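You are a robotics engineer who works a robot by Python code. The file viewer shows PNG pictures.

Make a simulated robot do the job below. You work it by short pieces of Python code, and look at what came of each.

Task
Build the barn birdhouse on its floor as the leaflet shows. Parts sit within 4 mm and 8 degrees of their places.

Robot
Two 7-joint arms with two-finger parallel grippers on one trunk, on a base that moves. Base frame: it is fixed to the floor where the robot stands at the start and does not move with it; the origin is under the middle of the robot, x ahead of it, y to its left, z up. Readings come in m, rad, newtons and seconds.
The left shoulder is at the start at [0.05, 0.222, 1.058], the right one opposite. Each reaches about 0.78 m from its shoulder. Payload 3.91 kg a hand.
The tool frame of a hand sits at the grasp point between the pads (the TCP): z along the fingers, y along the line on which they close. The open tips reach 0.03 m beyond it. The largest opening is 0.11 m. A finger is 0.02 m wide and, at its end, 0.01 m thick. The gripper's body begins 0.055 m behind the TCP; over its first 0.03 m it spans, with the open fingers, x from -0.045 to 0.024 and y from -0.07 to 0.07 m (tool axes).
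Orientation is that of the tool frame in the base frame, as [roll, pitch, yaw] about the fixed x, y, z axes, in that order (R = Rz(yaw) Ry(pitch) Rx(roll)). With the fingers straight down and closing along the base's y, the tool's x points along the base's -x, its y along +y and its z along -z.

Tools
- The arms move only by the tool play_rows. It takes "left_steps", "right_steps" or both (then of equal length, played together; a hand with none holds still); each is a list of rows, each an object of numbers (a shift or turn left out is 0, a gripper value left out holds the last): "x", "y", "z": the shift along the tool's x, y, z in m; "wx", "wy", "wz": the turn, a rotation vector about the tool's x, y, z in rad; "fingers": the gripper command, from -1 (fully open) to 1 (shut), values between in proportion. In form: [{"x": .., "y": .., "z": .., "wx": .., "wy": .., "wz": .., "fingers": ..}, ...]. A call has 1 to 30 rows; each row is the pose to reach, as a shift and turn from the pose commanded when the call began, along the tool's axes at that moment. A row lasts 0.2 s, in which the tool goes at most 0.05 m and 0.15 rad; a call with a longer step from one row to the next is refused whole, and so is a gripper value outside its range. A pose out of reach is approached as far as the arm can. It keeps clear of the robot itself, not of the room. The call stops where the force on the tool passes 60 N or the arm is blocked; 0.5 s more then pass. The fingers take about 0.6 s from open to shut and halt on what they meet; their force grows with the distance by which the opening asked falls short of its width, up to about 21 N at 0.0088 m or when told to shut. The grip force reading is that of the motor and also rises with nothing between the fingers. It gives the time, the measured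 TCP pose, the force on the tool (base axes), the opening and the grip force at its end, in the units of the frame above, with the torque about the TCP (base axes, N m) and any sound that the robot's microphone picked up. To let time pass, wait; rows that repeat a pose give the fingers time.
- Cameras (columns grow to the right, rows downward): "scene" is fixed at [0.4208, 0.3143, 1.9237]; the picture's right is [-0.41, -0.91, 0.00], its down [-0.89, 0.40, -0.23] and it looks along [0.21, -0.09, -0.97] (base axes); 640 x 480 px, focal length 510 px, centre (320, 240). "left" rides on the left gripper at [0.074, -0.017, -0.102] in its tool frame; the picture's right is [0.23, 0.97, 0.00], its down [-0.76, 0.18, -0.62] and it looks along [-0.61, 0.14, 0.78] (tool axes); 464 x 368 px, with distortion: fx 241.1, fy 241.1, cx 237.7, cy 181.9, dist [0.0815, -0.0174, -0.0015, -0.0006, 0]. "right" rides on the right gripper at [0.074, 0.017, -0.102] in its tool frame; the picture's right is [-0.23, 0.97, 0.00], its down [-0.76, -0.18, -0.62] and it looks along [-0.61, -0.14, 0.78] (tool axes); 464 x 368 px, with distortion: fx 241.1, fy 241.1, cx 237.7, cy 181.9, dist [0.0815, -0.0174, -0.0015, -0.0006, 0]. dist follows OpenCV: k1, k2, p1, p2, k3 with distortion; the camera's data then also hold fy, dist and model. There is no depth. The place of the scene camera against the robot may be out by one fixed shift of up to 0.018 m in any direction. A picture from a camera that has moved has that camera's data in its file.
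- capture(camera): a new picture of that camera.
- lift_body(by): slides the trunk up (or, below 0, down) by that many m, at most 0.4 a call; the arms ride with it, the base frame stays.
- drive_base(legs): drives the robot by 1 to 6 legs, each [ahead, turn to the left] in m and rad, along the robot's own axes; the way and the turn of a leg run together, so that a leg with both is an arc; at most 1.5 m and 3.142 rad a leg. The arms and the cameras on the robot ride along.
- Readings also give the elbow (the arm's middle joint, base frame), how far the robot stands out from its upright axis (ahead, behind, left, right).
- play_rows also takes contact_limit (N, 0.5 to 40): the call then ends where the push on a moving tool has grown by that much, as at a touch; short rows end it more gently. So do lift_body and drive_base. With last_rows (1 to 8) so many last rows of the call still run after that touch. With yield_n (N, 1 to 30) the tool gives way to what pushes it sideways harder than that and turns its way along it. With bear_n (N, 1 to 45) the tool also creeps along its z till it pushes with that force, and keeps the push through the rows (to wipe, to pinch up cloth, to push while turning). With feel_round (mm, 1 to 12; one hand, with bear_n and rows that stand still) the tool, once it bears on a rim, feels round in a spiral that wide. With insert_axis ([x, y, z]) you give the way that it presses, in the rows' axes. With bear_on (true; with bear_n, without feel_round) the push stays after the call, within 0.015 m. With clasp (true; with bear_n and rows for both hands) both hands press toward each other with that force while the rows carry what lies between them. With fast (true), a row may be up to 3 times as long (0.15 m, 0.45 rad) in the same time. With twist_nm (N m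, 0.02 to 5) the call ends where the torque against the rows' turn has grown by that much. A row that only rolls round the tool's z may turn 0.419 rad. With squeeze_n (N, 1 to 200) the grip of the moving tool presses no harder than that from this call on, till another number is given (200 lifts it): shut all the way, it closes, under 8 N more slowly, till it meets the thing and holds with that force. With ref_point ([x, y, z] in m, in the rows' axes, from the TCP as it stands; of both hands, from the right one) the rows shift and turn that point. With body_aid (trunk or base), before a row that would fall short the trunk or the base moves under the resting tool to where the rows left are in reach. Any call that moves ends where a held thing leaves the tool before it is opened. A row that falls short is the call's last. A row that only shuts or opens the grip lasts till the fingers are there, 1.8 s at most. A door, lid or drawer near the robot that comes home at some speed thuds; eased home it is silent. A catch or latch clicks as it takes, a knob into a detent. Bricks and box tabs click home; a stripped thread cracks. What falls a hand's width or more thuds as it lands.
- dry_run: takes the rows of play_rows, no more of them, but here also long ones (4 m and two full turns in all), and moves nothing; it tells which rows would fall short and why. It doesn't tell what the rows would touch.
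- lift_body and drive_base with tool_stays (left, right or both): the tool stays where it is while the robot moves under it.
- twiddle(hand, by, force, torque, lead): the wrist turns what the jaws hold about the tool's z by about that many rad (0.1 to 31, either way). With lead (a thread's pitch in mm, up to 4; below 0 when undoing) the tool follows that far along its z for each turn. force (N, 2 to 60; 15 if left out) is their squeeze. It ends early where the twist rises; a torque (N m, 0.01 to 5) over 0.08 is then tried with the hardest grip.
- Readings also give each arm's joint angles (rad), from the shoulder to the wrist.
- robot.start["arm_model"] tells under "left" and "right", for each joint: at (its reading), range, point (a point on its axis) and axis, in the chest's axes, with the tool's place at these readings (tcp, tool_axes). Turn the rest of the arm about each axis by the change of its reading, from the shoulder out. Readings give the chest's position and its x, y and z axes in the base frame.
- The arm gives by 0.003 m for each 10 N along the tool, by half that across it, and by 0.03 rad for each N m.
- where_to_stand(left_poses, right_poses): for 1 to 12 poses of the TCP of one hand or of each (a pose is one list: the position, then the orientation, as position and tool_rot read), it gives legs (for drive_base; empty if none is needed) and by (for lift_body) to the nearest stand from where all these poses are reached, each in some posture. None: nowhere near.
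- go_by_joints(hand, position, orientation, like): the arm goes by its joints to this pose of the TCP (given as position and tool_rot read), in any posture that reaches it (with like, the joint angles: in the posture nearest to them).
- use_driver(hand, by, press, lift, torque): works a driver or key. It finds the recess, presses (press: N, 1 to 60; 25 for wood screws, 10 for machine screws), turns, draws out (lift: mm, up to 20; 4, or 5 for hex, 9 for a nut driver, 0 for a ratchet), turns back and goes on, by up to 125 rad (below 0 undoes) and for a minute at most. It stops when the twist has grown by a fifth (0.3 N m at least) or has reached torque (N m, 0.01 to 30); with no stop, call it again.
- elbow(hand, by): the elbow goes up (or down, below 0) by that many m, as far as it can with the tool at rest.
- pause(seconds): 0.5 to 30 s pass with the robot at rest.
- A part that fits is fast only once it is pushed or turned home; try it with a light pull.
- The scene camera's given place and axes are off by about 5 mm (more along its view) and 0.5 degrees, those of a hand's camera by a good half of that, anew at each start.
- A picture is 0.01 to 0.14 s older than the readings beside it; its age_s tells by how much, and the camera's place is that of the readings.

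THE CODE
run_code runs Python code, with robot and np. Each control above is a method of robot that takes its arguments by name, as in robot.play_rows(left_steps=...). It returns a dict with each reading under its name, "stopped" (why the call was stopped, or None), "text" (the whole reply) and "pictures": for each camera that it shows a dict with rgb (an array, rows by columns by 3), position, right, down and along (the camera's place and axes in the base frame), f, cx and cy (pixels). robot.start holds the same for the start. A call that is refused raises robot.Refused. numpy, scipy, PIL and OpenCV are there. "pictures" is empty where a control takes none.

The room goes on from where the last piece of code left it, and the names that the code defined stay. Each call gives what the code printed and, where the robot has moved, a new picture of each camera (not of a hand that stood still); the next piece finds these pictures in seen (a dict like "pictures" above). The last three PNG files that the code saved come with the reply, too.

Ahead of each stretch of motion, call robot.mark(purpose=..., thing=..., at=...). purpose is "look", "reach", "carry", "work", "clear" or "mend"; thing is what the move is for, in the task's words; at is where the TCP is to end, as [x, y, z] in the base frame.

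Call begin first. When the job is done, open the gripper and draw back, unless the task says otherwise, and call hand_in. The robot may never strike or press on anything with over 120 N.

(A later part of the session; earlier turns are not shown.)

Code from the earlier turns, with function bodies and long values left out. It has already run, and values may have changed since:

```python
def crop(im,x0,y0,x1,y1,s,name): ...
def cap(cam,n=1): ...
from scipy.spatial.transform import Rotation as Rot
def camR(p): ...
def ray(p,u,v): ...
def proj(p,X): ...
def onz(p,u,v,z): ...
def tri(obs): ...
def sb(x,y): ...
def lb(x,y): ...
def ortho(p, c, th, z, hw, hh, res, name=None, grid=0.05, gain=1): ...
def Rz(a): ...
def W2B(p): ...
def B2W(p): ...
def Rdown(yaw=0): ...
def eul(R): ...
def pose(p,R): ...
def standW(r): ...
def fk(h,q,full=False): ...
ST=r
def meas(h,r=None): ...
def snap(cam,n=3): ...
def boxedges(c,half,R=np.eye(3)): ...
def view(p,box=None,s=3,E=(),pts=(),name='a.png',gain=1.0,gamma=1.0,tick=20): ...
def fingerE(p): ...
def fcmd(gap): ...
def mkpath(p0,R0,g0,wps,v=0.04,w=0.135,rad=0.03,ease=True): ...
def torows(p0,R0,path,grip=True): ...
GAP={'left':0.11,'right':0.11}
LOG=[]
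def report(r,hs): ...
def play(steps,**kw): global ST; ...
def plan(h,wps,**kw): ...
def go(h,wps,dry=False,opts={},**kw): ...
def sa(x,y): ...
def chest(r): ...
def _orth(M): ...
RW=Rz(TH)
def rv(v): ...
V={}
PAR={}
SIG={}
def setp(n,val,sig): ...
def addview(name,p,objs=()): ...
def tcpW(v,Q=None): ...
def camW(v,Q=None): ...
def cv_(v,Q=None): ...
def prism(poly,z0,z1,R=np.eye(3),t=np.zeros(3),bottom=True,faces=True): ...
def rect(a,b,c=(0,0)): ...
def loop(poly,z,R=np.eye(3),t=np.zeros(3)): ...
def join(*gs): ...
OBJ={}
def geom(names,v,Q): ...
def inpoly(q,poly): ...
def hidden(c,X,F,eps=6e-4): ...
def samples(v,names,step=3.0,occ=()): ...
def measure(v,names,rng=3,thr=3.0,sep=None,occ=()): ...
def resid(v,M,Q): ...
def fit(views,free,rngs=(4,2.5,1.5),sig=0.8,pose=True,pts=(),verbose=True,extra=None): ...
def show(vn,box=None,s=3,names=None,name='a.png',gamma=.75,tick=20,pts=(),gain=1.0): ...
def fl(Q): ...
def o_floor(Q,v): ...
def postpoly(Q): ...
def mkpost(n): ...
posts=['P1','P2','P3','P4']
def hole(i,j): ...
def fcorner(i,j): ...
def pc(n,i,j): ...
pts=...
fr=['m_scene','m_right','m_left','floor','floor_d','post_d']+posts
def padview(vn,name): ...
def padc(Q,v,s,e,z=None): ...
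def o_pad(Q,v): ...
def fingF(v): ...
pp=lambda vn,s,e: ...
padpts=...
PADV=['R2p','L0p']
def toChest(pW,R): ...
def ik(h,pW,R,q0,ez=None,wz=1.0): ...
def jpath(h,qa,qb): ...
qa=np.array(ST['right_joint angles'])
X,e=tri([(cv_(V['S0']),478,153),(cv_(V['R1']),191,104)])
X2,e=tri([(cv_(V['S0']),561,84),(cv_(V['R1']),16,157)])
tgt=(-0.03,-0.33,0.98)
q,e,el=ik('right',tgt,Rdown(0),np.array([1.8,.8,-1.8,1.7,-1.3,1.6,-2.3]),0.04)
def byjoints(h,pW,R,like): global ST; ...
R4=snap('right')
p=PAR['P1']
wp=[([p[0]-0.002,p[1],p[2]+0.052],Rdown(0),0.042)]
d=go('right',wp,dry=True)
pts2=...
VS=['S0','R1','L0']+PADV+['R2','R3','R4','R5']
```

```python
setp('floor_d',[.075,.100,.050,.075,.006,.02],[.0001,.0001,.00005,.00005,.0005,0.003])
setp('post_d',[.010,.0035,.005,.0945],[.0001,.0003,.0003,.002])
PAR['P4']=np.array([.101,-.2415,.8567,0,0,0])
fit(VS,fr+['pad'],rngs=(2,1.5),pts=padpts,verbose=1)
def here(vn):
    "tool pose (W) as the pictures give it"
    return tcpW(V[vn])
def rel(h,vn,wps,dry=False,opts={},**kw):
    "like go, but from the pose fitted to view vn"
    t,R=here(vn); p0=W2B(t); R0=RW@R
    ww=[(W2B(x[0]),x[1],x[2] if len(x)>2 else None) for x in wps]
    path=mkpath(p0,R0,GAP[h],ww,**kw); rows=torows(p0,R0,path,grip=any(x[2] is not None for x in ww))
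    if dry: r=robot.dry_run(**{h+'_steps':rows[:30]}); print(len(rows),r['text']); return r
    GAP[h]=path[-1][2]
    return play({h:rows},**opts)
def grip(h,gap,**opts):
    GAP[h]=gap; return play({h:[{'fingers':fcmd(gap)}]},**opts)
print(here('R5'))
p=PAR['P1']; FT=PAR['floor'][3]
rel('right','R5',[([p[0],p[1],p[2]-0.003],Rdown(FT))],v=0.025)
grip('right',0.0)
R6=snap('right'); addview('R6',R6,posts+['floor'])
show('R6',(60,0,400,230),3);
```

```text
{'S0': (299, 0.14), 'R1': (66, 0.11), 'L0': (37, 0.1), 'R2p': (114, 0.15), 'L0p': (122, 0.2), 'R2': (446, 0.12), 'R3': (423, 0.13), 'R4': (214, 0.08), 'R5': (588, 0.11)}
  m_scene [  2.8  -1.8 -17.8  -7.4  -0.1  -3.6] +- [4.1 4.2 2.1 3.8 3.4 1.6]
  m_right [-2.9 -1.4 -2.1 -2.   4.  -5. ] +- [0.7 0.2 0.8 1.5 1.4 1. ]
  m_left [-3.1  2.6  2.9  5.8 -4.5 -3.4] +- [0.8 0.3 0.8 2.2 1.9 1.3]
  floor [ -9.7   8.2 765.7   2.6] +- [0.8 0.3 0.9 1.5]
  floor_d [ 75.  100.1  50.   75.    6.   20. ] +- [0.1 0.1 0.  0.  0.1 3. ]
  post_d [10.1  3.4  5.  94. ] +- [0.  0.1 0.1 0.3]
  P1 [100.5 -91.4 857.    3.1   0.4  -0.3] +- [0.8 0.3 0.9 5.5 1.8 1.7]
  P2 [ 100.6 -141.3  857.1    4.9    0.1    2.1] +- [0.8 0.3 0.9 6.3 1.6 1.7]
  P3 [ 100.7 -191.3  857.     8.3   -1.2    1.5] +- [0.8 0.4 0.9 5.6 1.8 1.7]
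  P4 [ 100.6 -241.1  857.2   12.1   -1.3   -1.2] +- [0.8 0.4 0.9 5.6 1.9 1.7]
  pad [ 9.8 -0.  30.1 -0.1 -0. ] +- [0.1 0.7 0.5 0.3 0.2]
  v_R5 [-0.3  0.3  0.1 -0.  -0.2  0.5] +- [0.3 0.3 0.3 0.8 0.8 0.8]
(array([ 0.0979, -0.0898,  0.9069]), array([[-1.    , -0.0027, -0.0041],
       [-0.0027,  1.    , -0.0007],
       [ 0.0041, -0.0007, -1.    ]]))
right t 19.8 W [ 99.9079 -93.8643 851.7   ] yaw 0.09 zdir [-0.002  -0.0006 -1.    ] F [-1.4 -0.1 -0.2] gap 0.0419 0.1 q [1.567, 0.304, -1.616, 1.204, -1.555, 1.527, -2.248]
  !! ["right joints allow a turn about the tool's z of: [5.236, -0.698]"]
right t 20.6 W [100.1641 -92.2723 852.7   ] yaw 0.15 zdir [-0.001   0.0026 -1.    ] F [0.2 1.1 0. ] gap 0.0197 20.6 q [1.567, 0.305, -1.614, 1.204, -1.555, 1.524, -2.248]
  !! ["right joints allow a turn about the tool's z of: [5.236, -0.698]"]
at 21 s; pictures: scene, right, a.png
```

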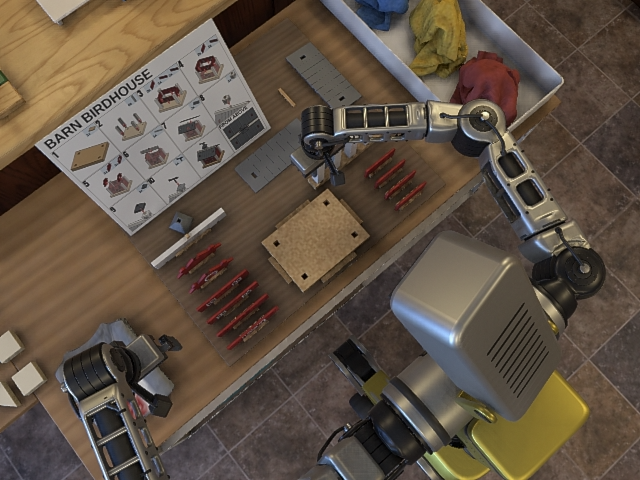

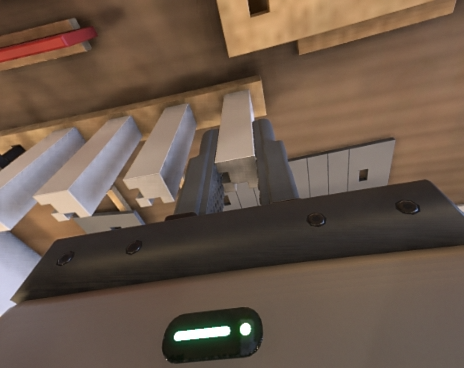

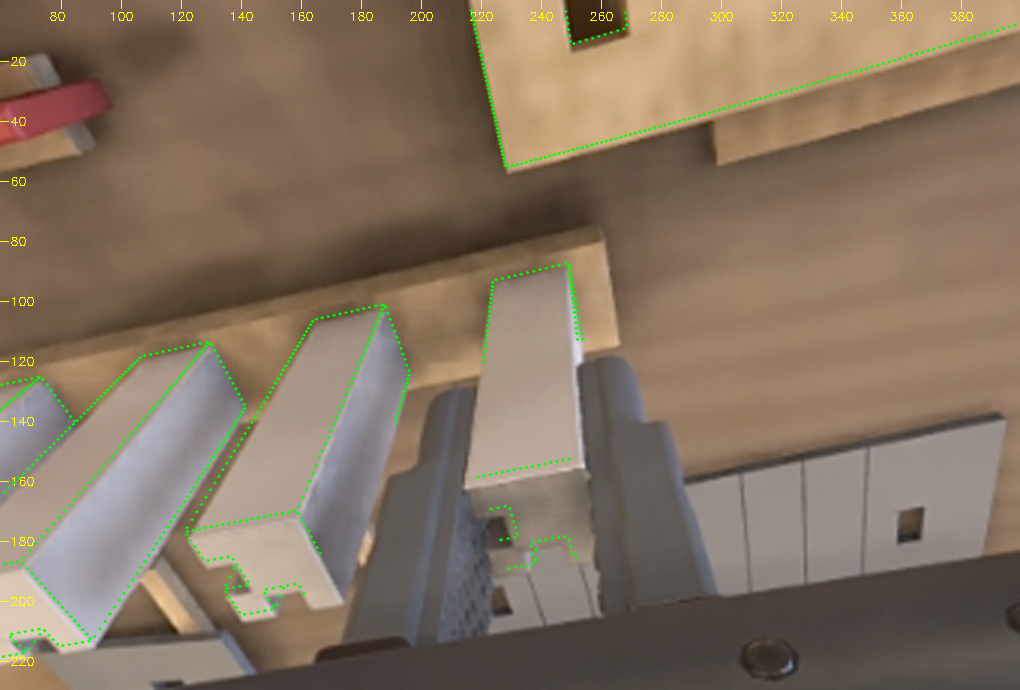

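```python
lib2=r'''
PART={}
def xf(g,R,t): return g[0]@R.T+t,[f@R.T+t for f in g[1]]
def ppose(n,Q=None,v=None):
    Q=Q or PAR; P=PART[n]; x=Q[n]; R=rv(x[3:])@P['R0']; t=x[:3]
    if P['held'] and v is not None:
        tt,RR=tcpW(v,Q); return RR@R,tt+RR@t
    return R,t
def part(n,geo,t,R0,sig,held=False):
    PART[n]=dict(geo=geo,R0=np.array(R0),held=held); setp(n,list(t)+[0,0,0],sig)
    OBJ[n]=lambda Q,v:xf(geo(Q),*ppose(n,Q,v))
def hold(n,src,vn,sig=(1e-3,3e-4,1e-3,.004,.01,.004)):
    "part n: src as it lies in the hand in view vn"
    R,t=ppose(src); tt,RR=here(vn); part(n,PART[src]['geo'],RR.T@(t-tt),RR.T@R,sig,True)
def toolfor(n,t,R):
    "tool pose (W pos, base R) that puts held part n at (t,R in W)"
    Rh,th_=ppose(n); RR=R@Rh.T; return np.array(t,float)-RR@th_,RW@RR
def look(h,name,objs,occ=(),n=2):
    p=snap(h,n); v=addview(name,p,objs); v['occ']=list(occ); SIG['v_'+name][:3]=7e-4; return v
'''
open('lib2.py','w').write(lib2); exec(lib2)
for k in SIG:
    if k.startswith('v_'): SIG[k][:3]=7e-4
setp('peg',[.005,.014],[.0007,.004])
def g_post(Q):
    H=Q['post_d'][3]; a,L=Q['peg']
    return join(prism(postpoly(Q),-H,0),prism(rect(a,a),-H-L,-H))
def g_post0(Q): return prism(postpoly(Q),-Q['post_d'][3],0)
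for n in posts:
    x=PAR[n].copy(); part(n,g_post0,x[:3],Rz(FT),[.003,.003,.003,.002,.002,.02])
V['R6']['objs']=['floor','P2','P3','P4']; V['R6']['occ']=['P1']
fit(['R6'],[],rngs=(4,2,1.5))
hold('H1','P1','R6'); V['R6']['objs']=['floor','P2','P3','P4','H1']; V['R6']['occ']=[]
fit(['R6'],['H1'],rngs=(3,2,1.5))
print(here('R6'))
def FP(u,v,z=0): R,t=fl(PAR); return t+R@np.array([u,v,z])
Hp=PAR['post_d'][3]
t,R=toolfor('H1',FP(-.05,.075,Hp+0.026),Rz(FT))
t0=here('R6')[0]
robot.mark(purpose='carry',thing='post',at=list(W2B(t-[0,0,0.026])))
rel('right','R6',[(t0+[0,0,0.042],Rdown(FT)),(t+[0,0,0.012],R),(t,R)],rad=[0.015,0.03],v=[0.025,0.04,0.03])
PART['H1']['geo']=g_post; OBJ['H1']=lambda Q,v:xf(g_post(Q),*ppose('H1',Q,v))
look('right','R7',['floor','H1'])
show('R7',(100,0,360,220),5);
```

```text
{'R6': (625, 0.18)}
  v_R6 [-1.2 -0.  -0.7  0.  -1.1 -0.4] +- [0.1 0.1 0.1 0.6 0.6 0.4]
{'R6': (693, 0.18)}
  H1 [-1.6  0.4 -5.3 -0.4  5.5  1. ] +- [0.3 0.2 0.5 2.4 2.4 3.8]
  v_R6 [-1.2 -0.  -0.7 -0.1 -1.1 -0.4] +- [0.1 0.1 0.1 0.6 0.6 0.4]
(array([ 0.0992, -0.0923,  0.8518]), array([[-1.    , -0.0038, -0.0011],
       [-0.0038,  1.    ,  0.003 ],
       [ 0.0011,  0.003 , -1.    ]]))
right t 22.8 W [-62.7945  79.6637 884.1   ] yaw 0.21 zdir [ 0.01   -0.0026 -0.9999] F [ 0.3  1.1 -0.2] gap 0.0197 20.9 q [1.63, -0.03, -1.578, 1.527, -1.518, 1.566, -1.588]
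  !! ["right joints allow a turn about the tool's z of: [4.538, -1.396]"]
at 23 s; pictures: scene, right, a.png
```

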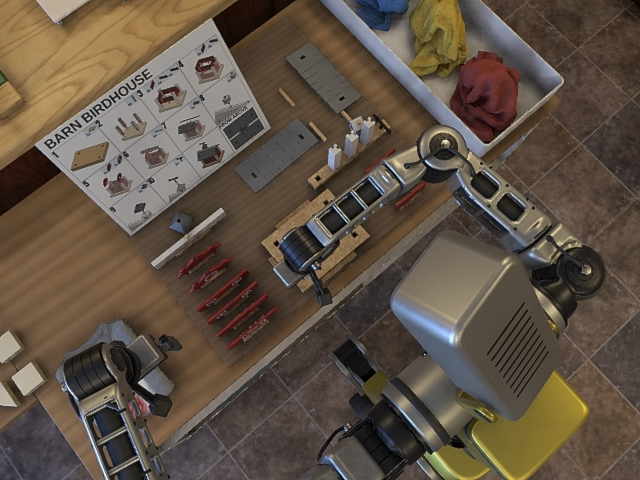

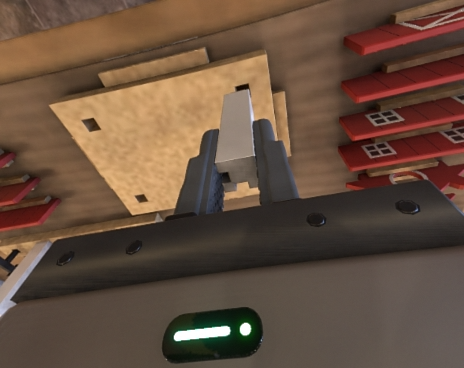

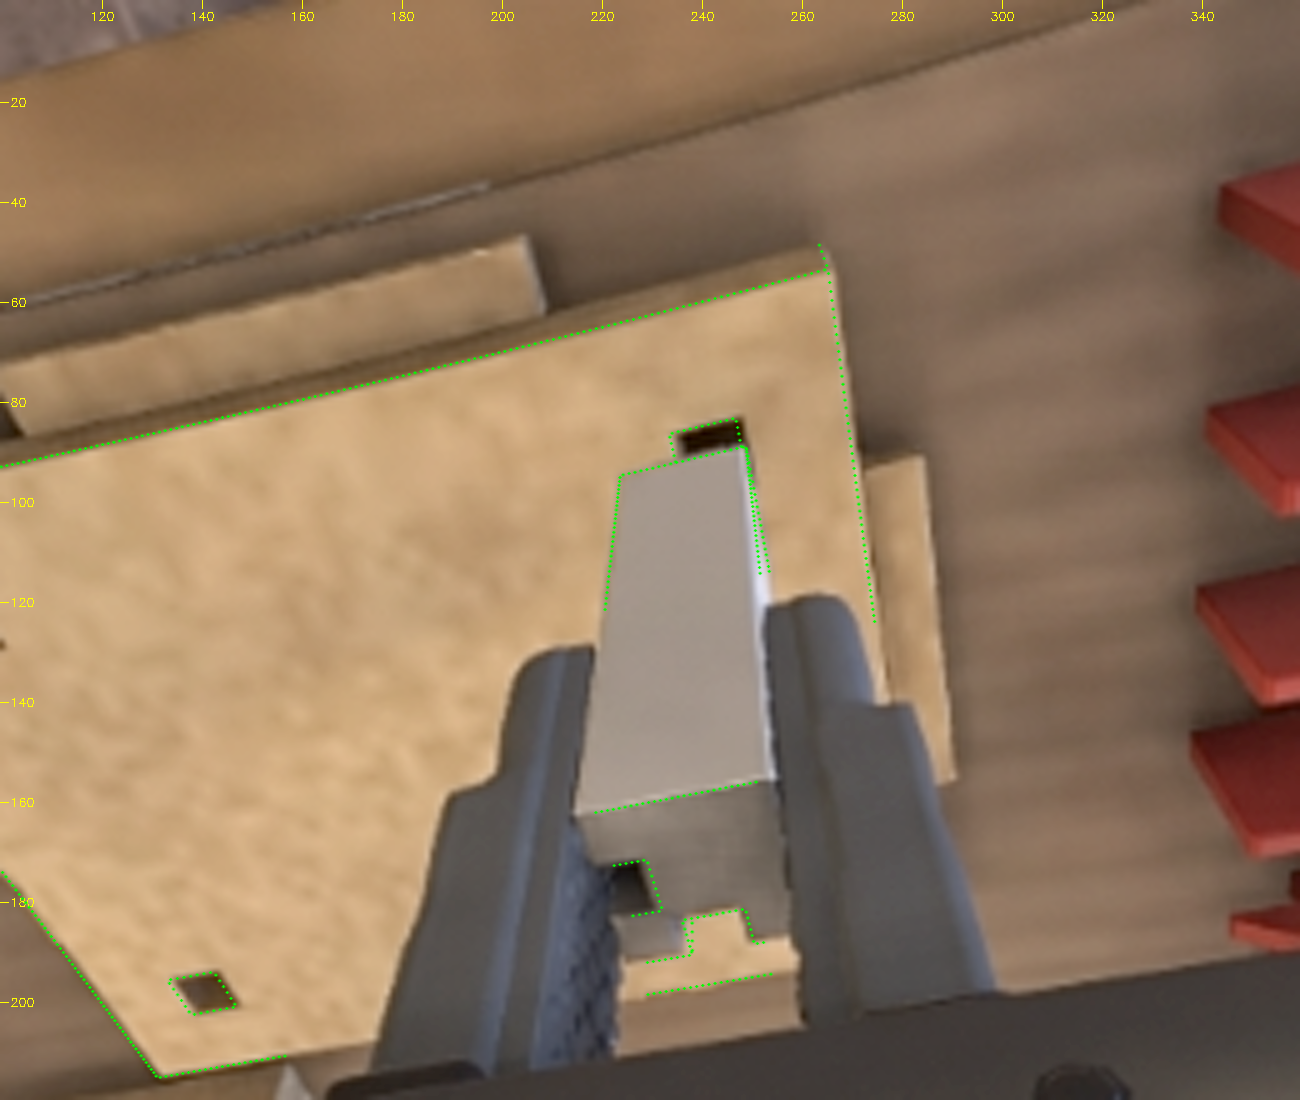

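```python
tgt3=(t.copy(),R.copy()); h6=here('R6')
def comp(c,m,tg):
    # all (pos W, R W)
    return c[0]+c[1]@m[1].T@(tg[0]-m[0]), c[1]@m[1].T@tg[1]
def mW(h,r): p,R=meas(h,r); return B2W(p),RW.T@R
D=np.diag([-1,1,-1.])
c0=(np.array([-.03,-.33,.98]),D)
c1=comp(c0,mW('right',LOG[2]),(np.array([.0989,-.0910,.9088]),D))
h5=(np.array([0.0979,-0.0898,0.9069]),_orth(np.array([[-1,-0.0027,-0.0041],[-0.0027,1,-0.0007],[0.0041,-0.0007,-1]])))
c2=comp(c1,h5,(np.array([.1005,-.0914,.854]),Rz(FT)@D))
c3=comp(c2,h6,(tgt3[0],RW.T@tgt3[1]))
SIG['H1'][3:]=[.003,.002,.004]
fit(['S0','R1']+['R2p']+['R2','R3','R4','R5','R6','R7'],['m_scene','m_right','floor','post_d','pad','H1']+posts,rngs=(2.5,1.5),pts=padpts[:4])
for c,vn in [(c0,'R4'),(c1,'R5'),(c2,'R6'),(c3,'R7')]:
    a=here(vn); print(vn,'cmd',c[0]*1000,'err',(a[0]-c[0])*1000,Rot.from_matrix(a[1]@c[1].T).as_rotvec()*1000)
```

```text
{'S0': (301, 0.15), 'R1': (70, 0.11), 'R2p': (115, 0.14), 'R2': (450, 0.13), 'R3': (422, 0.13), 'R4': (215, 0.08), 'R5': (587, 0.11), 'R6': (690, 0.15), 'R7': (332, 0.11)}
  m_scene [  2.6  -2.5 -17.6  -7.7  -0.8  -2.5] +- [3.9 4.2 2.  3.8 3.3 1.5]
  m_right [-2.4 -1.2 -2.3 -3.3  3.4 -4.4] +- [0.6 0.2 0.6 1.  1.1 1. ]
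  floor [ -9.6   8.5 766.1   2.2] +- [0.7 0.3 0.7 1.4]
  post_d [10.1  3.4  4.9 94.2] +- [0.  0.  0.  0.2]
  pad [ 9.9  0.  30.2  0.1 -0.1] +- [0.1 0.5 0.5 0.2 0.2]
  H1 [-1.2 -0.1 -5.7 -3.8  2.8  1.6] +- [0.6 0.1 0.6 1.7 1.5 3.6]
  P1 [100.5 -91.2 857.5   0.2  -1.2   0.2] +- [0.6 0.3 0.7 1.4 1.3 5.4]
  P2 [ 100.5 -141.1  857.6   -0.5    0.6    0.7] +- [0.6 0.3 0.7 1.2 1.2 4.3]
  P3 [ 100.5 -191.1  857.6   -0.6    0.5    7.8] +- [0.6 0.3 0.7 1.3 1.2 3.6]
  P4 [ 100.4 -240.8  857.8   -1.6   -0.9   13.6] +- [0.6 0.4 0.7 1.5 1.3 4.2]
  v_R7 [ 0.1 -0.8  0.1 -0.1  0.2  0.3] +- [0.4 0.3 0.4 0.9 0.9 0.8]
R4 cmd [ -30. -330.  980.] err [-0.1036  0.5161  0.563 ] [ 0.7968 -1.3464 -3.9158]
R5 cmd [ 96.8247 -91.1216 906.6266] err [1.3403 1.4448 0.4298] [ 2.1527  2.3808 -2.7175]
R6 cmd [ 99.5398 -92.814  853.7353] err [ 0.0099  0.5676 -1.7265] [ 5.1726  3.9736 -1.6027]
R7 cmd [-61.5134  82.1047 880.9183] err [-0.7529 -2.1965  2.7987] [ 0.7497 -0.3381 -3.3692]
at 23 s; pictures: none, as the robot has not moved
```

```python
FT=PAR['floor'][3]; Hp=PAR['post_d'][3]
t,R=toolfor('H1',FP(-.05,.075,Hp),Rz(FT)); print(t,here('R7')[0])
rel('right','R7',[(t+[0,0,0.021],R),(t+[0,0,-0.002],R)],rad=0.002,v=0.005,opts=dict(contact_limit=4))
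look('right','R8',['floor','H1']); fit(['R8'],[],rngs=(3,1.5)); print((here('R8')[0]-t)*1000)
show('R8',(160,40,320,200),5);
```

```text
[-0.0609  0.0835  0.8545] [-0.0623  0.0799  0.8837]
right t 24.3 W [-60.2818  84.3474 871.1   ] yaw 0.67 zdir [ 0.01   -0.0025 -0.9999] F [0.  0.  0.6] gap 0.0197 21.3 q [1.609, -0.047, -1.599, 1.506, -1.539, 1.546, -1.604]
  !! ["right joints allow a turn about the tool's z of: [4.538, -1.396]", "stopped in row 5 (right hand): the force on the tool changed by as much as was asked; the commanded pose now lies on the row's line, as far along as the tool got"]
{'R8': (317, 0.11)}
  v_R8 [-0.8  0.3 -0.1  0.2  0.4  0.5] +- [0.1 0.1 0.2 0.9 0.9 0.7]
[-0.3347  1.4222 15.7479]
at 24 s; pictures: scene, right, a.png
```

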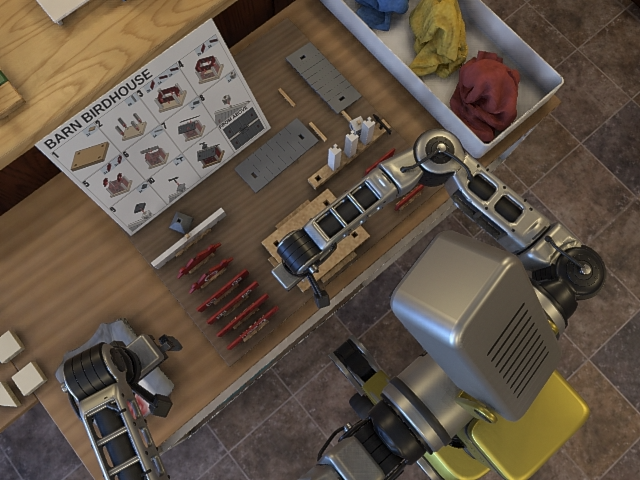

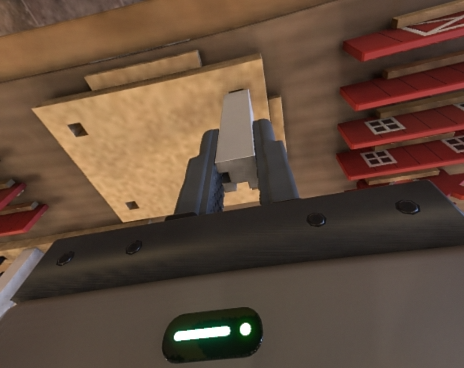

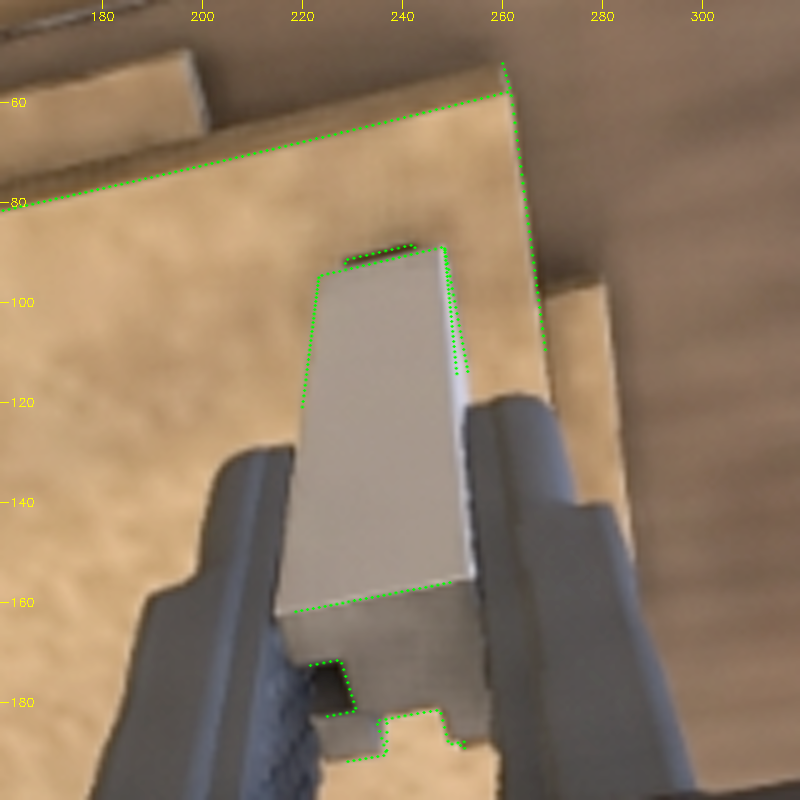

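```python
def perr(n,vn,local,target):
    R_,t_=ppose(n,PAR,V[vn]); return (t_+R_@np.array(local)-target)
e=perr('H1','R8',[0,0,-Hp-0.016],FP(-.05,.075,0)); print('tip err',e*1000, Rot.from_matrix(ppose('H1',PAR,V['R8'])[0]@Rz(-FT)).as_rotvec()*1000)
t8,R8_=here('R8'); Rb=RW@R8_
a=t8-[e[0],e[1],0]
rel('right','R8',[(a+[0,0,0.0005],Rb),(a+[0,0,-0.0175],Rb)],rad=0.0,v=[0.001,0.004],ease=False,opts=dict(contact_limit=5))
look('right','R9',['floor','H1']); fit(['R9'],[],rngs=(3,1.5)); print('shoulder err',perr('H1','R9',[0,0,-Hp],FP(-.05,.075,0))*1000)
```

```text
tip err [ 0.4229  1.3    -0.2407] [-1.2684 -7.2408  6.7074]
right t 26.3 W [-61.1379  83.5555 856.2   ] yaw 0.72 zdir [ 0.0029  0.0046 -1.    ] F [ 0.2 -0.1  0.7] gap 0.0197 21.0 q [1.583, -0.038, -1.618, 1.511, -1.557, 1.522, -1.606]
  !! ["right joints allow a turn about the tool's z of: [4.538, -1.396]", "stopped in row 6 (right hand): the force on the tool changed by as much as was asked; the commanded pose now lies on the row's line, as far along as the tool got"]
{'R9': (299, 0.08)}
  v_R9 [-0.4 -0.2 -0.  -0.  -0.1 -0.1] +- [0.1 0.1 0.2 0.9 0.9 0.7]
shoulder err [-0.4154 -0.0327  1.6789]
at 26 s; pictures: scene, right
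```

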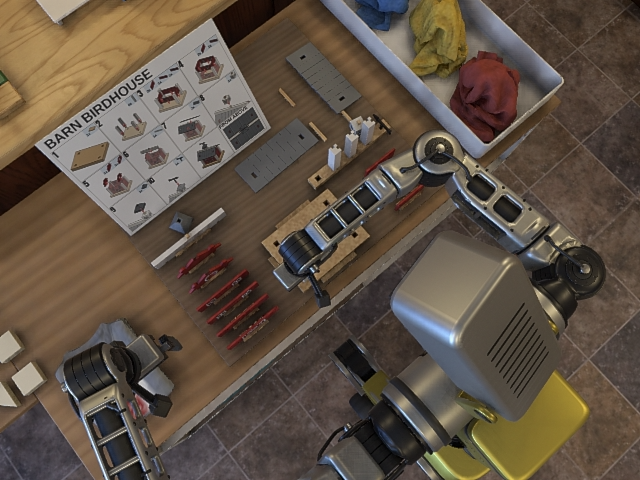

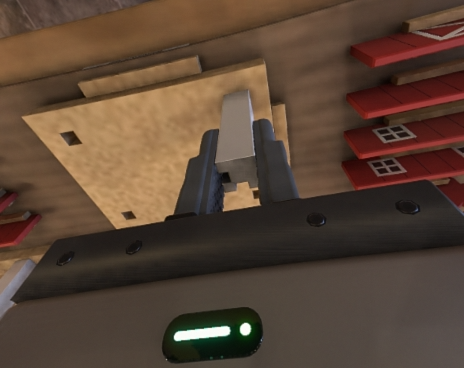

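```python
robot.mark(purpose='work',thing='post',at=list(W2B(t)))
play({'right':[{'z':0.002},{'z':0.004},{'z':0.006}]},contact_limit=14)
look('right','R10',['floor','H1']); fit(['R10'],[],rngs=(3,1.5)); print('shoulder err',perr('H1','R10',[0,0,-Hp],FP(-.05,.075,0))*1000)
show('R10',(190,60,300,200),6);
```

```text
right t 27.1 W [-61.0819  83.7475 856.1   ] yaw 0.72 zdir [ 0.003   0.0026 -1.    ] F [-0.6 -1.5 13.3] gap 0.0197 21.2 q [1.581, -0.04, -1.618, 1.506, -1.559, 1.522, -1.607]
  !! ["right joints allow a turn about the tool's z of: [4.538, -1.396]"]
{'R10': (298, 0.07)}
  v_R10 [-0.5 -0.2  0.  -0.1  0.1  0. ] +- [0.1 0.1 0.2 0.9 0.9 0.7]
shoulder err [-0.3739  0.0559  1.5868]
at 27 s; pictures: scene, a.png
```

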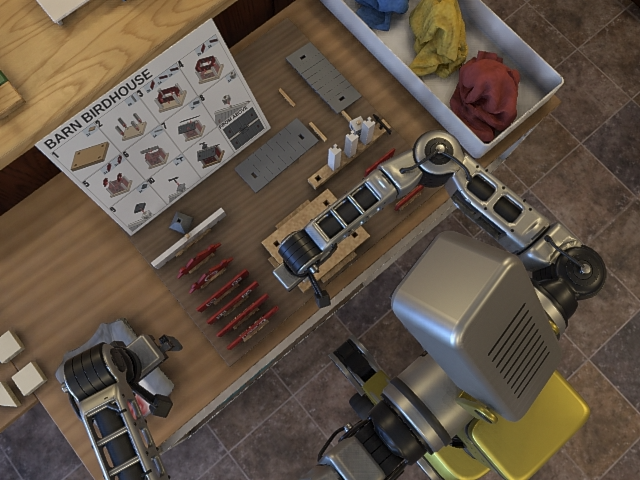

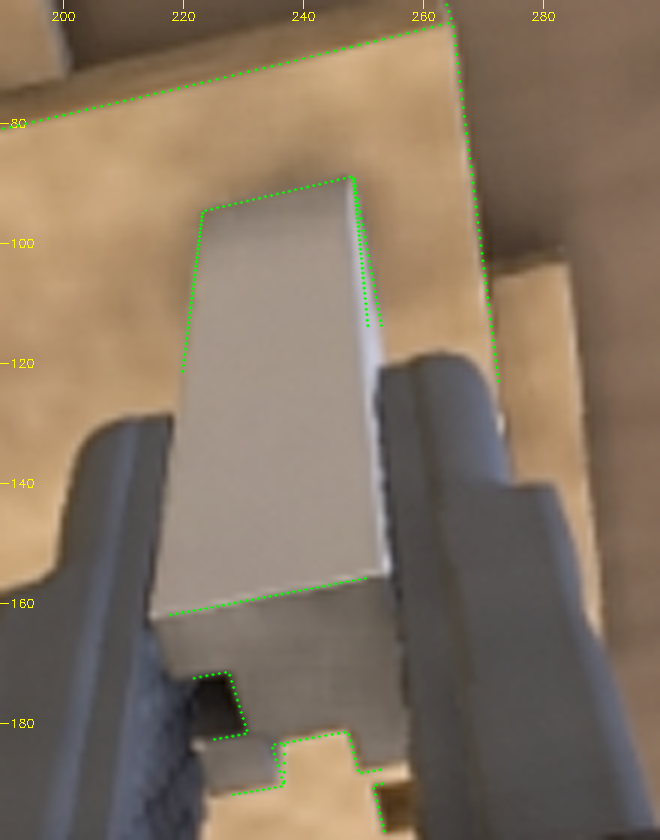

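```python
lib3=r'''
CMD={}
def mW(h,r=None): p,R=meas(h,r); return B2W(p),RW.T@R
def blend(a,b,k): return a[0]+k*(b[0]-a[0]), rv(k*Rot.from_matrix(b[1]@a[1].T).as_rotvec())@a[1]
def mkrows(h,wps,vn=None,rho=0.0,pre=(),post=(),**kw):
    """wps in W: (pos,Rbase[,gap]). start = commanded pose blended with the seen one.
    pre/post: single rows (pos,Rbase,gap) before/after the path"""
    s=CMD[h] if vn is None else blend(CMD[h],here(vn),rho)
    p0,R0=W2B(s[0]),RW@s[1]; path=[]; g=GAP[h]; pa,Ra=p0,R0
    for x in pre:
        pa=pa if x[0] is None else W2B(x[0]); Ra=Ra if x[1] is None else x[1]; g=g if x[2] is None else x[2]; path.append((pa,Ra,g))
    if wps: path+=mkpath(pa,Ra,g,[(W2B(x[0]),x[1],x[2] if len(x)>2 else None) for x in wps],**kw)
    for x in post:
        pa,Ra,g=path[-1]; path.append((pa if x[0] is None else W2B(x[0]),Ra if x[1] is None else x[1],g if x[2] is None else x[2]))
    return torows(p0,R0,path,grip=any(abs(x[2]-GAP[h])>1e-6 for x in path)),[x[2] for x in path]
def applyrow(c,row): return c[0]+c[1]@np.array([row.get(k,0) for k in 'xyz']),c[1]@rv([row.get(k,0) for k in('wx','wy','wz')])
def run(jobs,opts={},check=True):
    "jobs: {hand:(rows,gaps)}"
    n=max(len(j[0]) for j in jobs.values()); assert n<=30,n
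    steps={h:j[0]+[j[0][-1]]*(n-len(j[0])) for h,j in jobs.items()}
    if check:
        d=robot.dry_run(**{h+'_steps':s for h,s in steps.items()})
        if 'every row is in reach' not in d['text']: print('NOT RUN:',d['text']); raise RuntimeError('dry run')
    r=play(steps,**opts)
    for h,j in jobs.items():
        GAP[h]=j[1][-1]
        if r['stopped']:
            m=mW(h); cs=[CMD[h]]+[applyrow(CMD[h],x) for x in j[0]]
            cand=[blend(a,b,k) for a,b in zip(cs[:-1],cs[1:]) for k in np.linspace(0,1,21)]
            CMD[h]=min(cand,key=lambda c:np.linalg.norm(c[0]-m[0])+0.02*Rot.from_matrix(c[1]@m[1].T).magnitude())
            if 'now the measured one' in r['text']: CMD[h]=m
        else: CMD[h]=applyrow(CMD[h],j[0][-1])
        m=mW(h); print('   err',((m[0]-CMD[h][0])*1000).round(1),(Rot.from_matrix(m[1]@CMD[h][1].T).as_rotvec()*1000).round(1),'rows',n)
    return r
def mv(h,wps,opts={},check=True,**kw): return run({h:mkrows(h,wps,**kw)},opts,check)
def mark(purpose,thing,p): robot.mark(purpose=purpose,thing=thing,at=[float(a) for a in W2B(p)])
def report(r,hs):
    for h in hs:
        p,R=meas(h,r); Rw=RW.T@R
        print(h,'t',r['t'],'W',(B2W(p)*1000).round(1),'yaw %.1f'%np.degrees(np.arctan2(-Rw[1,0],-Rw[0,0])),'F',(np.array(r[h+'_force'])@RW).round(1),'gap',r[h+'_finger_gap'],r[h+'_finger_force'],'q',np.round(r[h+'_joint angles'],2))
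    ex=[l for l in r['text'].split('\n') if not l.startswith(('t:','left_','right_','trunk','robot x','stands','chest','stops so')) and 'joints allow' not in l]
    if ex: print('  !!',ex)
Z=np.array([0,0,1.])
def up(t,d): return np.array(t,float)+Z*d
def Yd(deg): return Rdown(PAR['floor'][3]+np.radians(deg))
'''
open('lib3.py','w').write(lib3); exec(lib3)
t9,R9_=here('R9'); CMD['right']=(t9+[0.0005,0.0005,-0.006],rv([0,0,0.003])@Rz(FT+0.007)@D)
part('FL',g_post0,FP(-.05,.075,0.0958),Rz(FT),[.001,.001,.002,.02,.02,.05])
c=CMD['right'][0]; p=PAR['P2'][:3]
mark('clear','post',up(c,0.06))
mv('right',[(up(c,0.062),Yd(0)),(up(p,0.058),Yd(0)),(up(p,-0.003),Yd(0))],pre=[(up(c,0.005),None,None),(None,None,0.036)],rad=0.018,v=[0.035,0.045,0.025])
look('right','R11',['floor','P2','P3','P4']); fit(['R11'],[],rngs=(4,2,1.5)); print((here('R11')[0]-up(p,-0.003))*1000)
```

```text
right t 30.7 W [  98.  -142.4  855.4] yaw 0.0 F [-0.5  0.3  0.8] gap 0.0357 0.0 q [ 1.55  0.44 -1.58  1.29 -1.58  1.55 -2.3 ]
   err [-2.4 -1.2  0.8] [ 2.6 -1.  -1.5] rows 13
{'R11': (509, 0.16)}
  v_R11 [ 0.1 -0.1  0.1 -0.7  0.3 -0.1] +- [0.1 0.1 0.1 0.6 0.6 0.4]
[-2.4079 -0.5818  0.3408]
at 31 s; pictures: scene, right
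```

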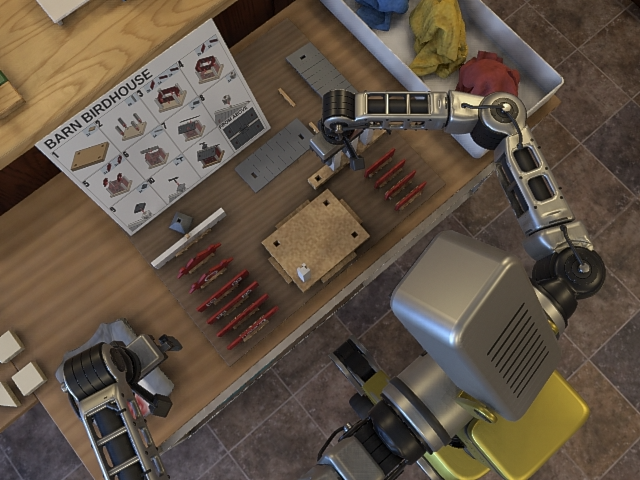

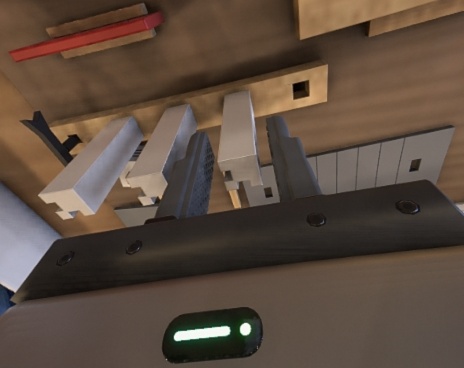

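```python
setp('post_d',[.0101,.0034,.005,.0958],[.0001,.0002,.0002,.0003]); Hp=0.0958
def close(h,gap=0.0,**opts): return mv(h,[],pre=[(None,None,gap)],check=False,opts=opts)
mark('reach','post',CMD['right'][0]); close('right')
look('right','R12',['floor','P3','P4'],occ=['P2']); fit(['R12'],[],rngs=(3,1.5),verbose=False)
hold('H2','P2','R12',sig=(6e-4,3e-4,6e-4,.003,.002,.004)); V['R12']['objs']+=['H2']; V['R12']['occ']=[]
fit(['R12'],['H2'],rngs=(2.5,1.5))
t,R=toolfor('H2',FP(.05,.075,Hp),Rz(FT-np.pi/2)); c=CMD['right'][0]
mark('carry','post',t)
mv('right',[(up(c,0.045),Yd(0)),(up(t,0.05),R),(up(t,0.020),R)],rad=0.015,v=[0.025,0.04,0.012])
look('right','R13',['floor','H2','FL']); fit(['R13'],['FL'],rngs=(4,2,1.5))
print('tip err',perr('H2','R13',[0,0,-Hp-0.014],FP(.05,.075,0))*1000)
show('R13',(0,0,464,240),3);
```

```text
right t 31.3 W [  98.1 -142.5  855. ] yaw 0.0 F [0.5 0.3 0. ] gap 0.0194 21.7 q [ 1.55  0.44 -1.58  1.29 -1.58  1.55 -2.3 ]
   err [-2.4 -1.4  0.4] [ 2.6 -1.  -1.5] rows 1
{'R12': (515, 0.2)}
  H2 [-2.8 -0.  -2.6 -2.2 -0.5  1.7] +- [0.2 0.1 0.3 1.9 1.5 3.9]
  v_R12 [ 0.2  0.2  0.2 -0.   0.4 -0.8] +- [0.1 0.1 0.1 0.7 0.7 0.5]
right t 35.2 W [ 41.2  87.6 877.7] yaw -89.9 F [ 0.6 -0.3  0.3] gap 0.0194 21.4 q [ 1.6  -0.16 -1.58  1.   -1.54  1.58 -0.42]
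   err [ 0.9  1.3 -1.5] [-2.3 -3.5  1. ] rows 17
{'R13': (495, 0.12)}
  FL [-60.6  82.6 860.8  -4.1   7.3  -3.9] +- [0.4 0.3 0.4 3.8 5.4 4.8]
  v_R13 [ 0.5  1.1  0.9  0.1  0.1 -0.5] +- [0.2 0.2 0.3 1.  1.  0.9]
tip err [1.6029 1.4676 5.0813]
at 35 s; pictures: scene, right, a.png
```

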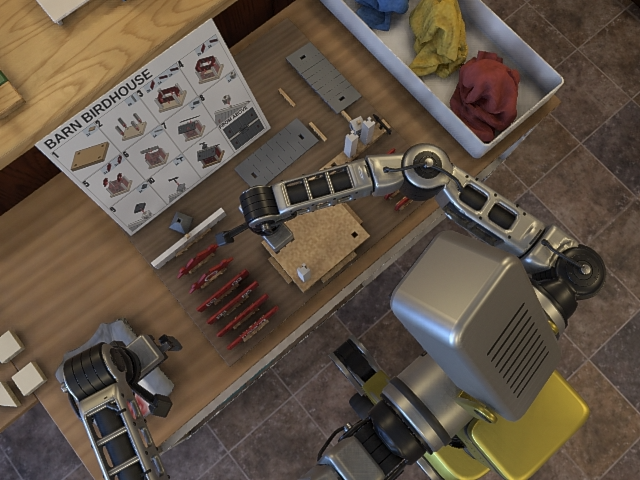

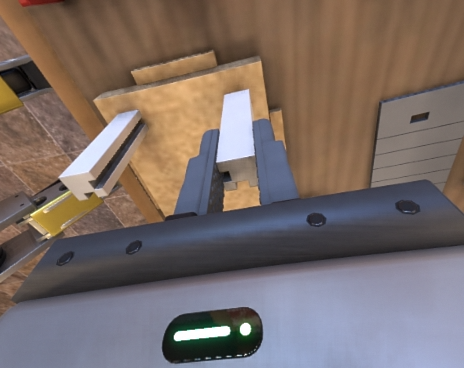

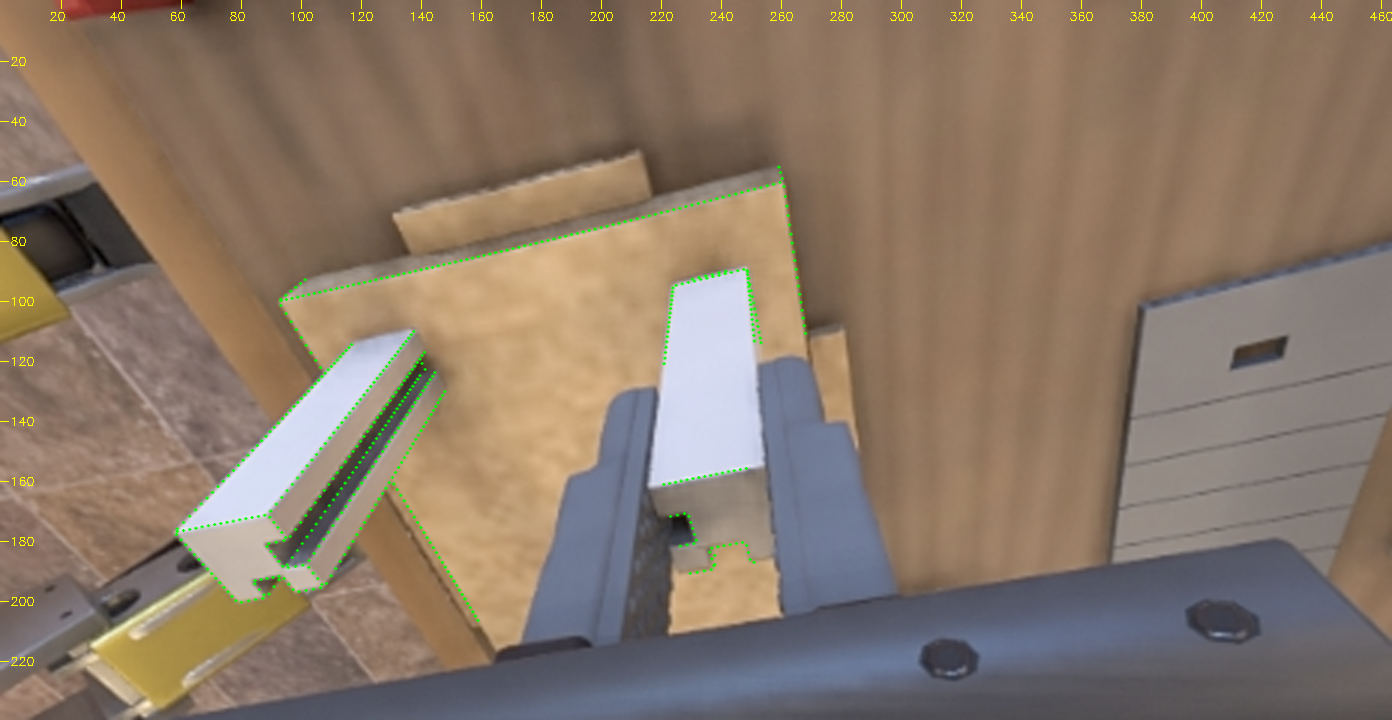

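```python
def insert(h,e,depth,gain=0.85,first=0.002,lim=7,v=0.0045,drot=None,**opts):
    c,Rc=CMD[h]; a=c-gain*np.array([e[0],e[1],0])-Z*first; Rb=RW@(Rc if drot is None else rv(drot)@Rc)
    return mv(h,[(up(a,-(depth-first)),Rb)],pre=[(a,Rb,None)],v=v,ease=False,opts=dict(contact_limit=lim,**opts))
e=perr('H2','R13',[0,0,-Hp-0.014],FP(.05,.075,0))
insert('right',e,0.025,first=0.001)
look('right','R14',['floor','H2','FL']); fit(['R14'],[],rngs=(3,1.5),verbose=False); print('shoulder err',perr('H2','R14',[0,0,-Hp],FP(.05,.075,0))*1000)
```

```text
right t 37.4 W [ 40.3  86.2 859.3] yaw -89.9 F [-0.4 -0.6  0.3] gap 0.0194 20.2 q [ 1.57 -0.15 -1.6   1.02 -1.56  1.54 -0.41]
  !! ["stopped in row 7 (right hand): the force on the tool changed by as much as was asked; the commanded pose now lies on the row's line, as far along as the tool got"]
   err [ 1.3  1.  -0.1] [-2.3 -3.5  1. ] rows 7
shoulder err [-0.1203 -0.2941 -0.406 ]
at 37 s; pictures: scene, right
```

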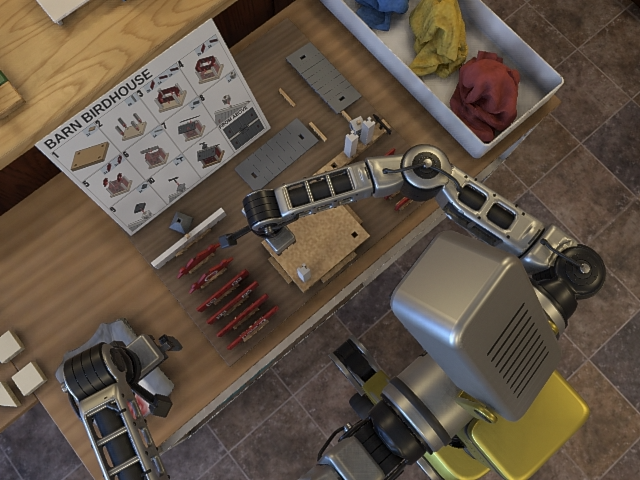

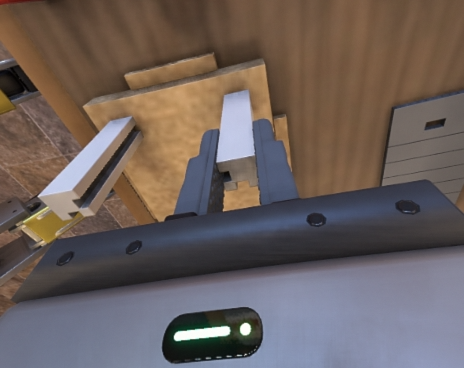

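```python
setp('post_d',[.0101,.0034,.005,.095],[.0001,.0002,.0002,.0003]); Hp=0.095
part('BL',g_post0,FP(.05,.075,Hp),Rz(FT-np.pi/2),[.001,.001,.001,.01,.01,.05])
c=CMD['right'][0]; p=PAR['P3'][:3]
mark('reach','post',p)
mv('right',[(up(c,0.058),Yd(-90)),(up(p,0.058),Yd(-90)),(up(p,-0.003),Yd(-90))],pre=[(None,None,0.038)],rad=0.018,v=[0.035,0.045,0.025])
look('right','R15',['P3','P4']); fit(['R15'],[],rngs=(4,2,1.5)); print((here('R15')[0]-up(p,-0.003))*1000)
show('R15',(0,0,464,240),3);
```

```text
right t 40.6 W [ 100.6 -193.   854.2] yaw -89.9 F [-0.6 -0.   0.2] gap 0.0377 0.1 q [ 1.55  0.56 -1.57  1.32 -1.59  1.55 -0.81]
   err [ 0.  -1.9 -0.4] [-3.  -2.6  0.1] rows 13
{'R15': (111, 0.13)}
  v_R15 [ 1.2  1.   0.4 -0.1 -0.1 -0.3] +- [0.1 0.2 0.3 0.9 0.9 1. ]
[ 1.1161 -0.637   0.0312]
at 41 s; pictures: scene, right, a.png
```

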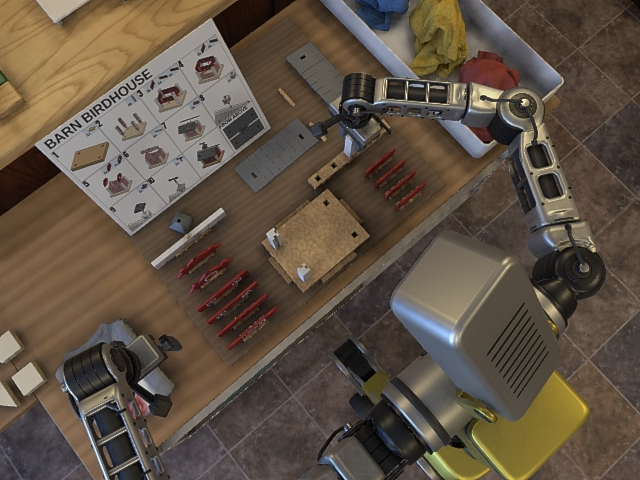

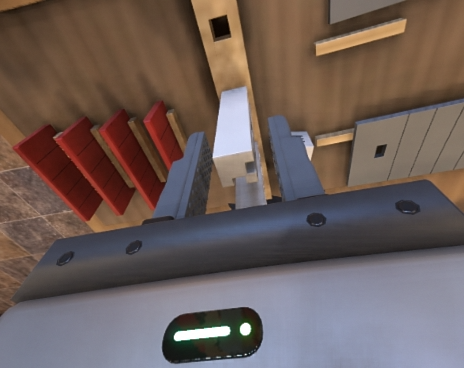

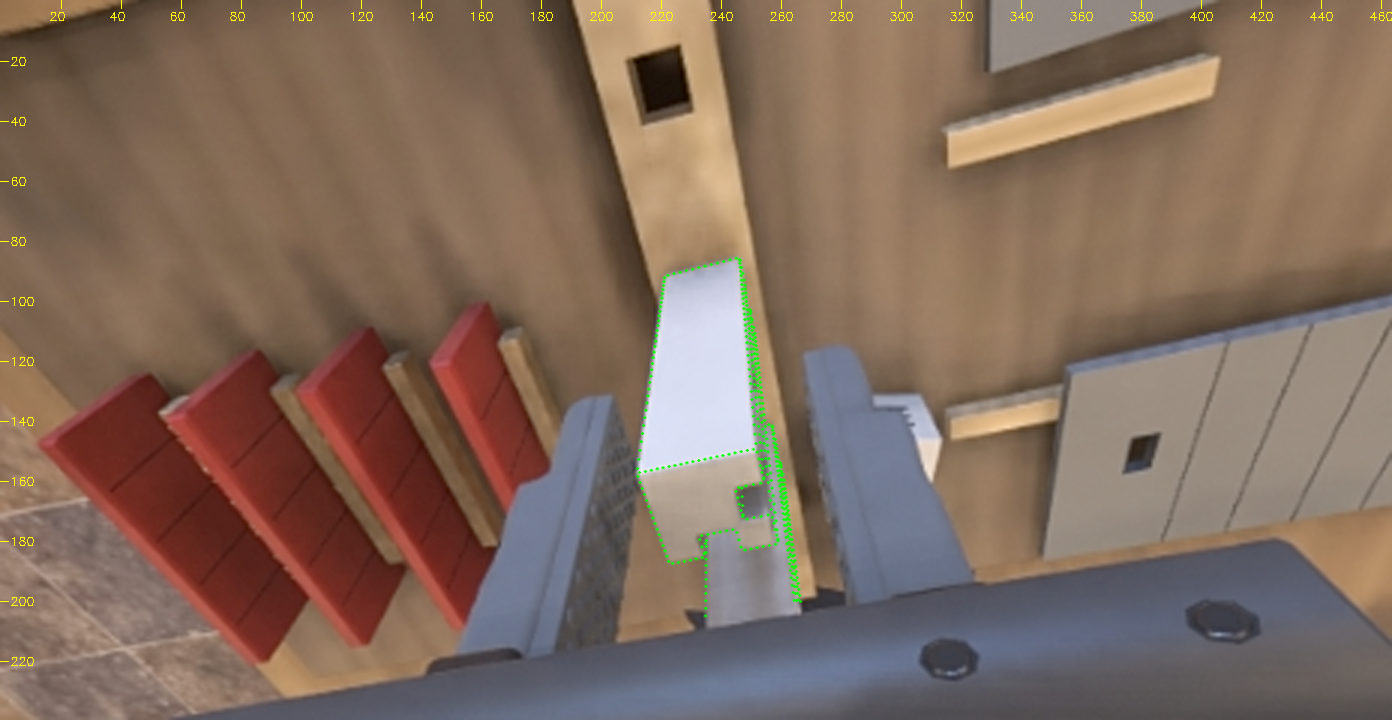

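```python
def centre_close(h,vn,p,gap=0.0,axes='y',gain=0.9,**opts):
    t_,R_=here(vn); d=R_.T@(np.array(p)-t_); d=d*np.array([k in axes for k in 'xyz'])*gain
    pre=[(None,None,gap)]
    if np.linalg.norm(d)>0.0006: pre=[(CMD[h][0]+R_@d,None,None)]+pre
    return mv(h,[],pre=pre,check=False,opts=opts)
centre_close('right','R15',p)
look('right','R16',['P4','P3']); fit(['R16'],[],rngs=(3,1.5),verbose=False)
hold('H3','P3','R16',sig=(6e-4,3e-4,6e-4,.003,.002,.004)); V['R16']['objs']=['P4','H3']
fit(['R16'],['H3'],rngs=(2.5,1.5))
t,R=toolfor('H3',FP(-.05,-.075,Hp),Rz(FT+np.pi/2)); c=CMD['right'][0]
mark('carry','post',t)
mv('right',[(up(c,0.045),Yd(-90)),(up(t,0.05),R),(up(t,0.020),R)],rad=0.015,v=[0.025,0.04,0.012])
look('right','R17',['floor','H3','FL','BL']); fit(['R17'],['BL'],rngs=(4,2,1.5))
e=perr('H3','R17',[0,0,-Hp-0.014],FP(-.05,-.075,0)); print('tip err',e*1000)
```

```text
right t 41.3 W [ 100.4 -192.   854.5] yaw -89.9 F [0.3 1.  0.5] gap 0.0195 20.7 q [ 1.55  0.56 -1.57  1.33 -1.59  1.55 -0.81]
   err [ 0.9 -0.9 -0.1] [-3.  -4.6  0.1] rows 2
{'R16': (68, 0.2)}
  H3 [-0.5  0.  -3.2  0.7  1.9 -0.3] +- [0.2 0.2 0.4 2.1 1.5 3.8]
  v_R16 [ 0.2 -0.   0.  -0.  -0.   0. ] +- [0.2 0.7 0.7 1.  1.  1. ]
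right t 45.1 W [-60.6 -65.3 878.2] yaw -0.7 F [ 0.5 -0.3 -1.1] gap 0.0195 20.9 q [ 1.59  0.46 -1.54  1.94 -1.54  1.6  -1.66]
   err [-0.7  1.4  0.3] [-1.6 -0.1 -5. ] rows 17
{'R17': (617, 0.2)}
  BL [ 39.3  83.9 860.8  -0.8   4.1  10.8] +- [0.6 0.5 0.7 5.5 6.8 8.2]
  v_R17 [-1.1 -0.6  0.7 -1.   0.   0.9] +- [0.1 0.2 0.2 0.9 0.9 0.8]
tip err [-1.1065  0.6166  6.547 ]
at 45 s; pictures: scene, right
```

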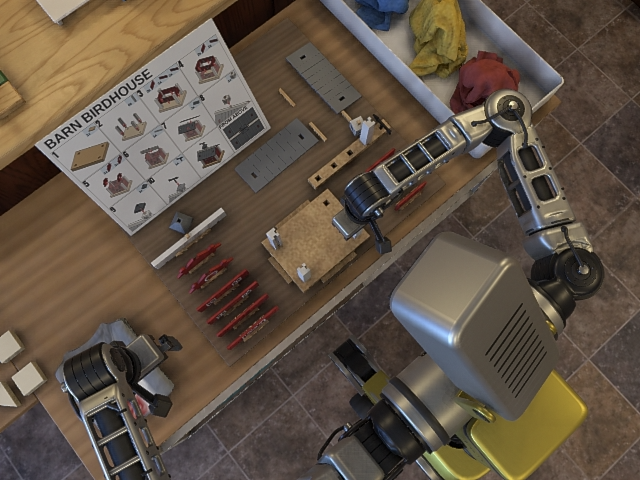

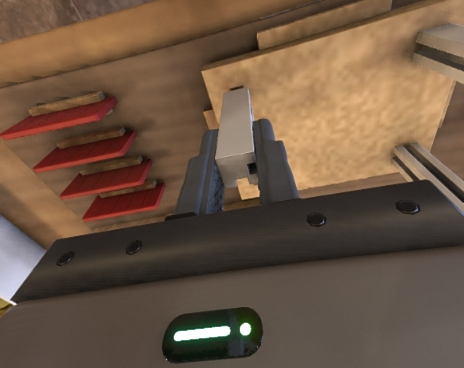

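```python
insert('right',e,0.025,first=0.001,drot=[0,0,0.004])
look('right','R18',['floor','H3','FL','BL']); fit(['R18'],[],rngs=(3,1.5),verbose=False); print('shoulder err',perr('H3','R18',[0,0,-Hp],FP(-.05,-.075,0))*1000)
```

```text
right t 46.5 W [-60.1 -64.8 872.8] yaw -0.3 F [-0.2  0.1  0.8] gap 0.0195 20.7 q [ 1.58  0.46 -1.55  1.94 -1.56  1.59 -1.66]
  !! ["stopped in row 5 (right hand): the force on the tool changed by as much as was asked; the commanded pose now lies on the row's line, as far along as the tool got"]
   err [-1.1  2.4 -0. ] [-2.7 -3.1 -3. ] rows 7
shoulder err [-0.2847  0.6199 15.0946]
at 47 s; pictures: scene, right
```

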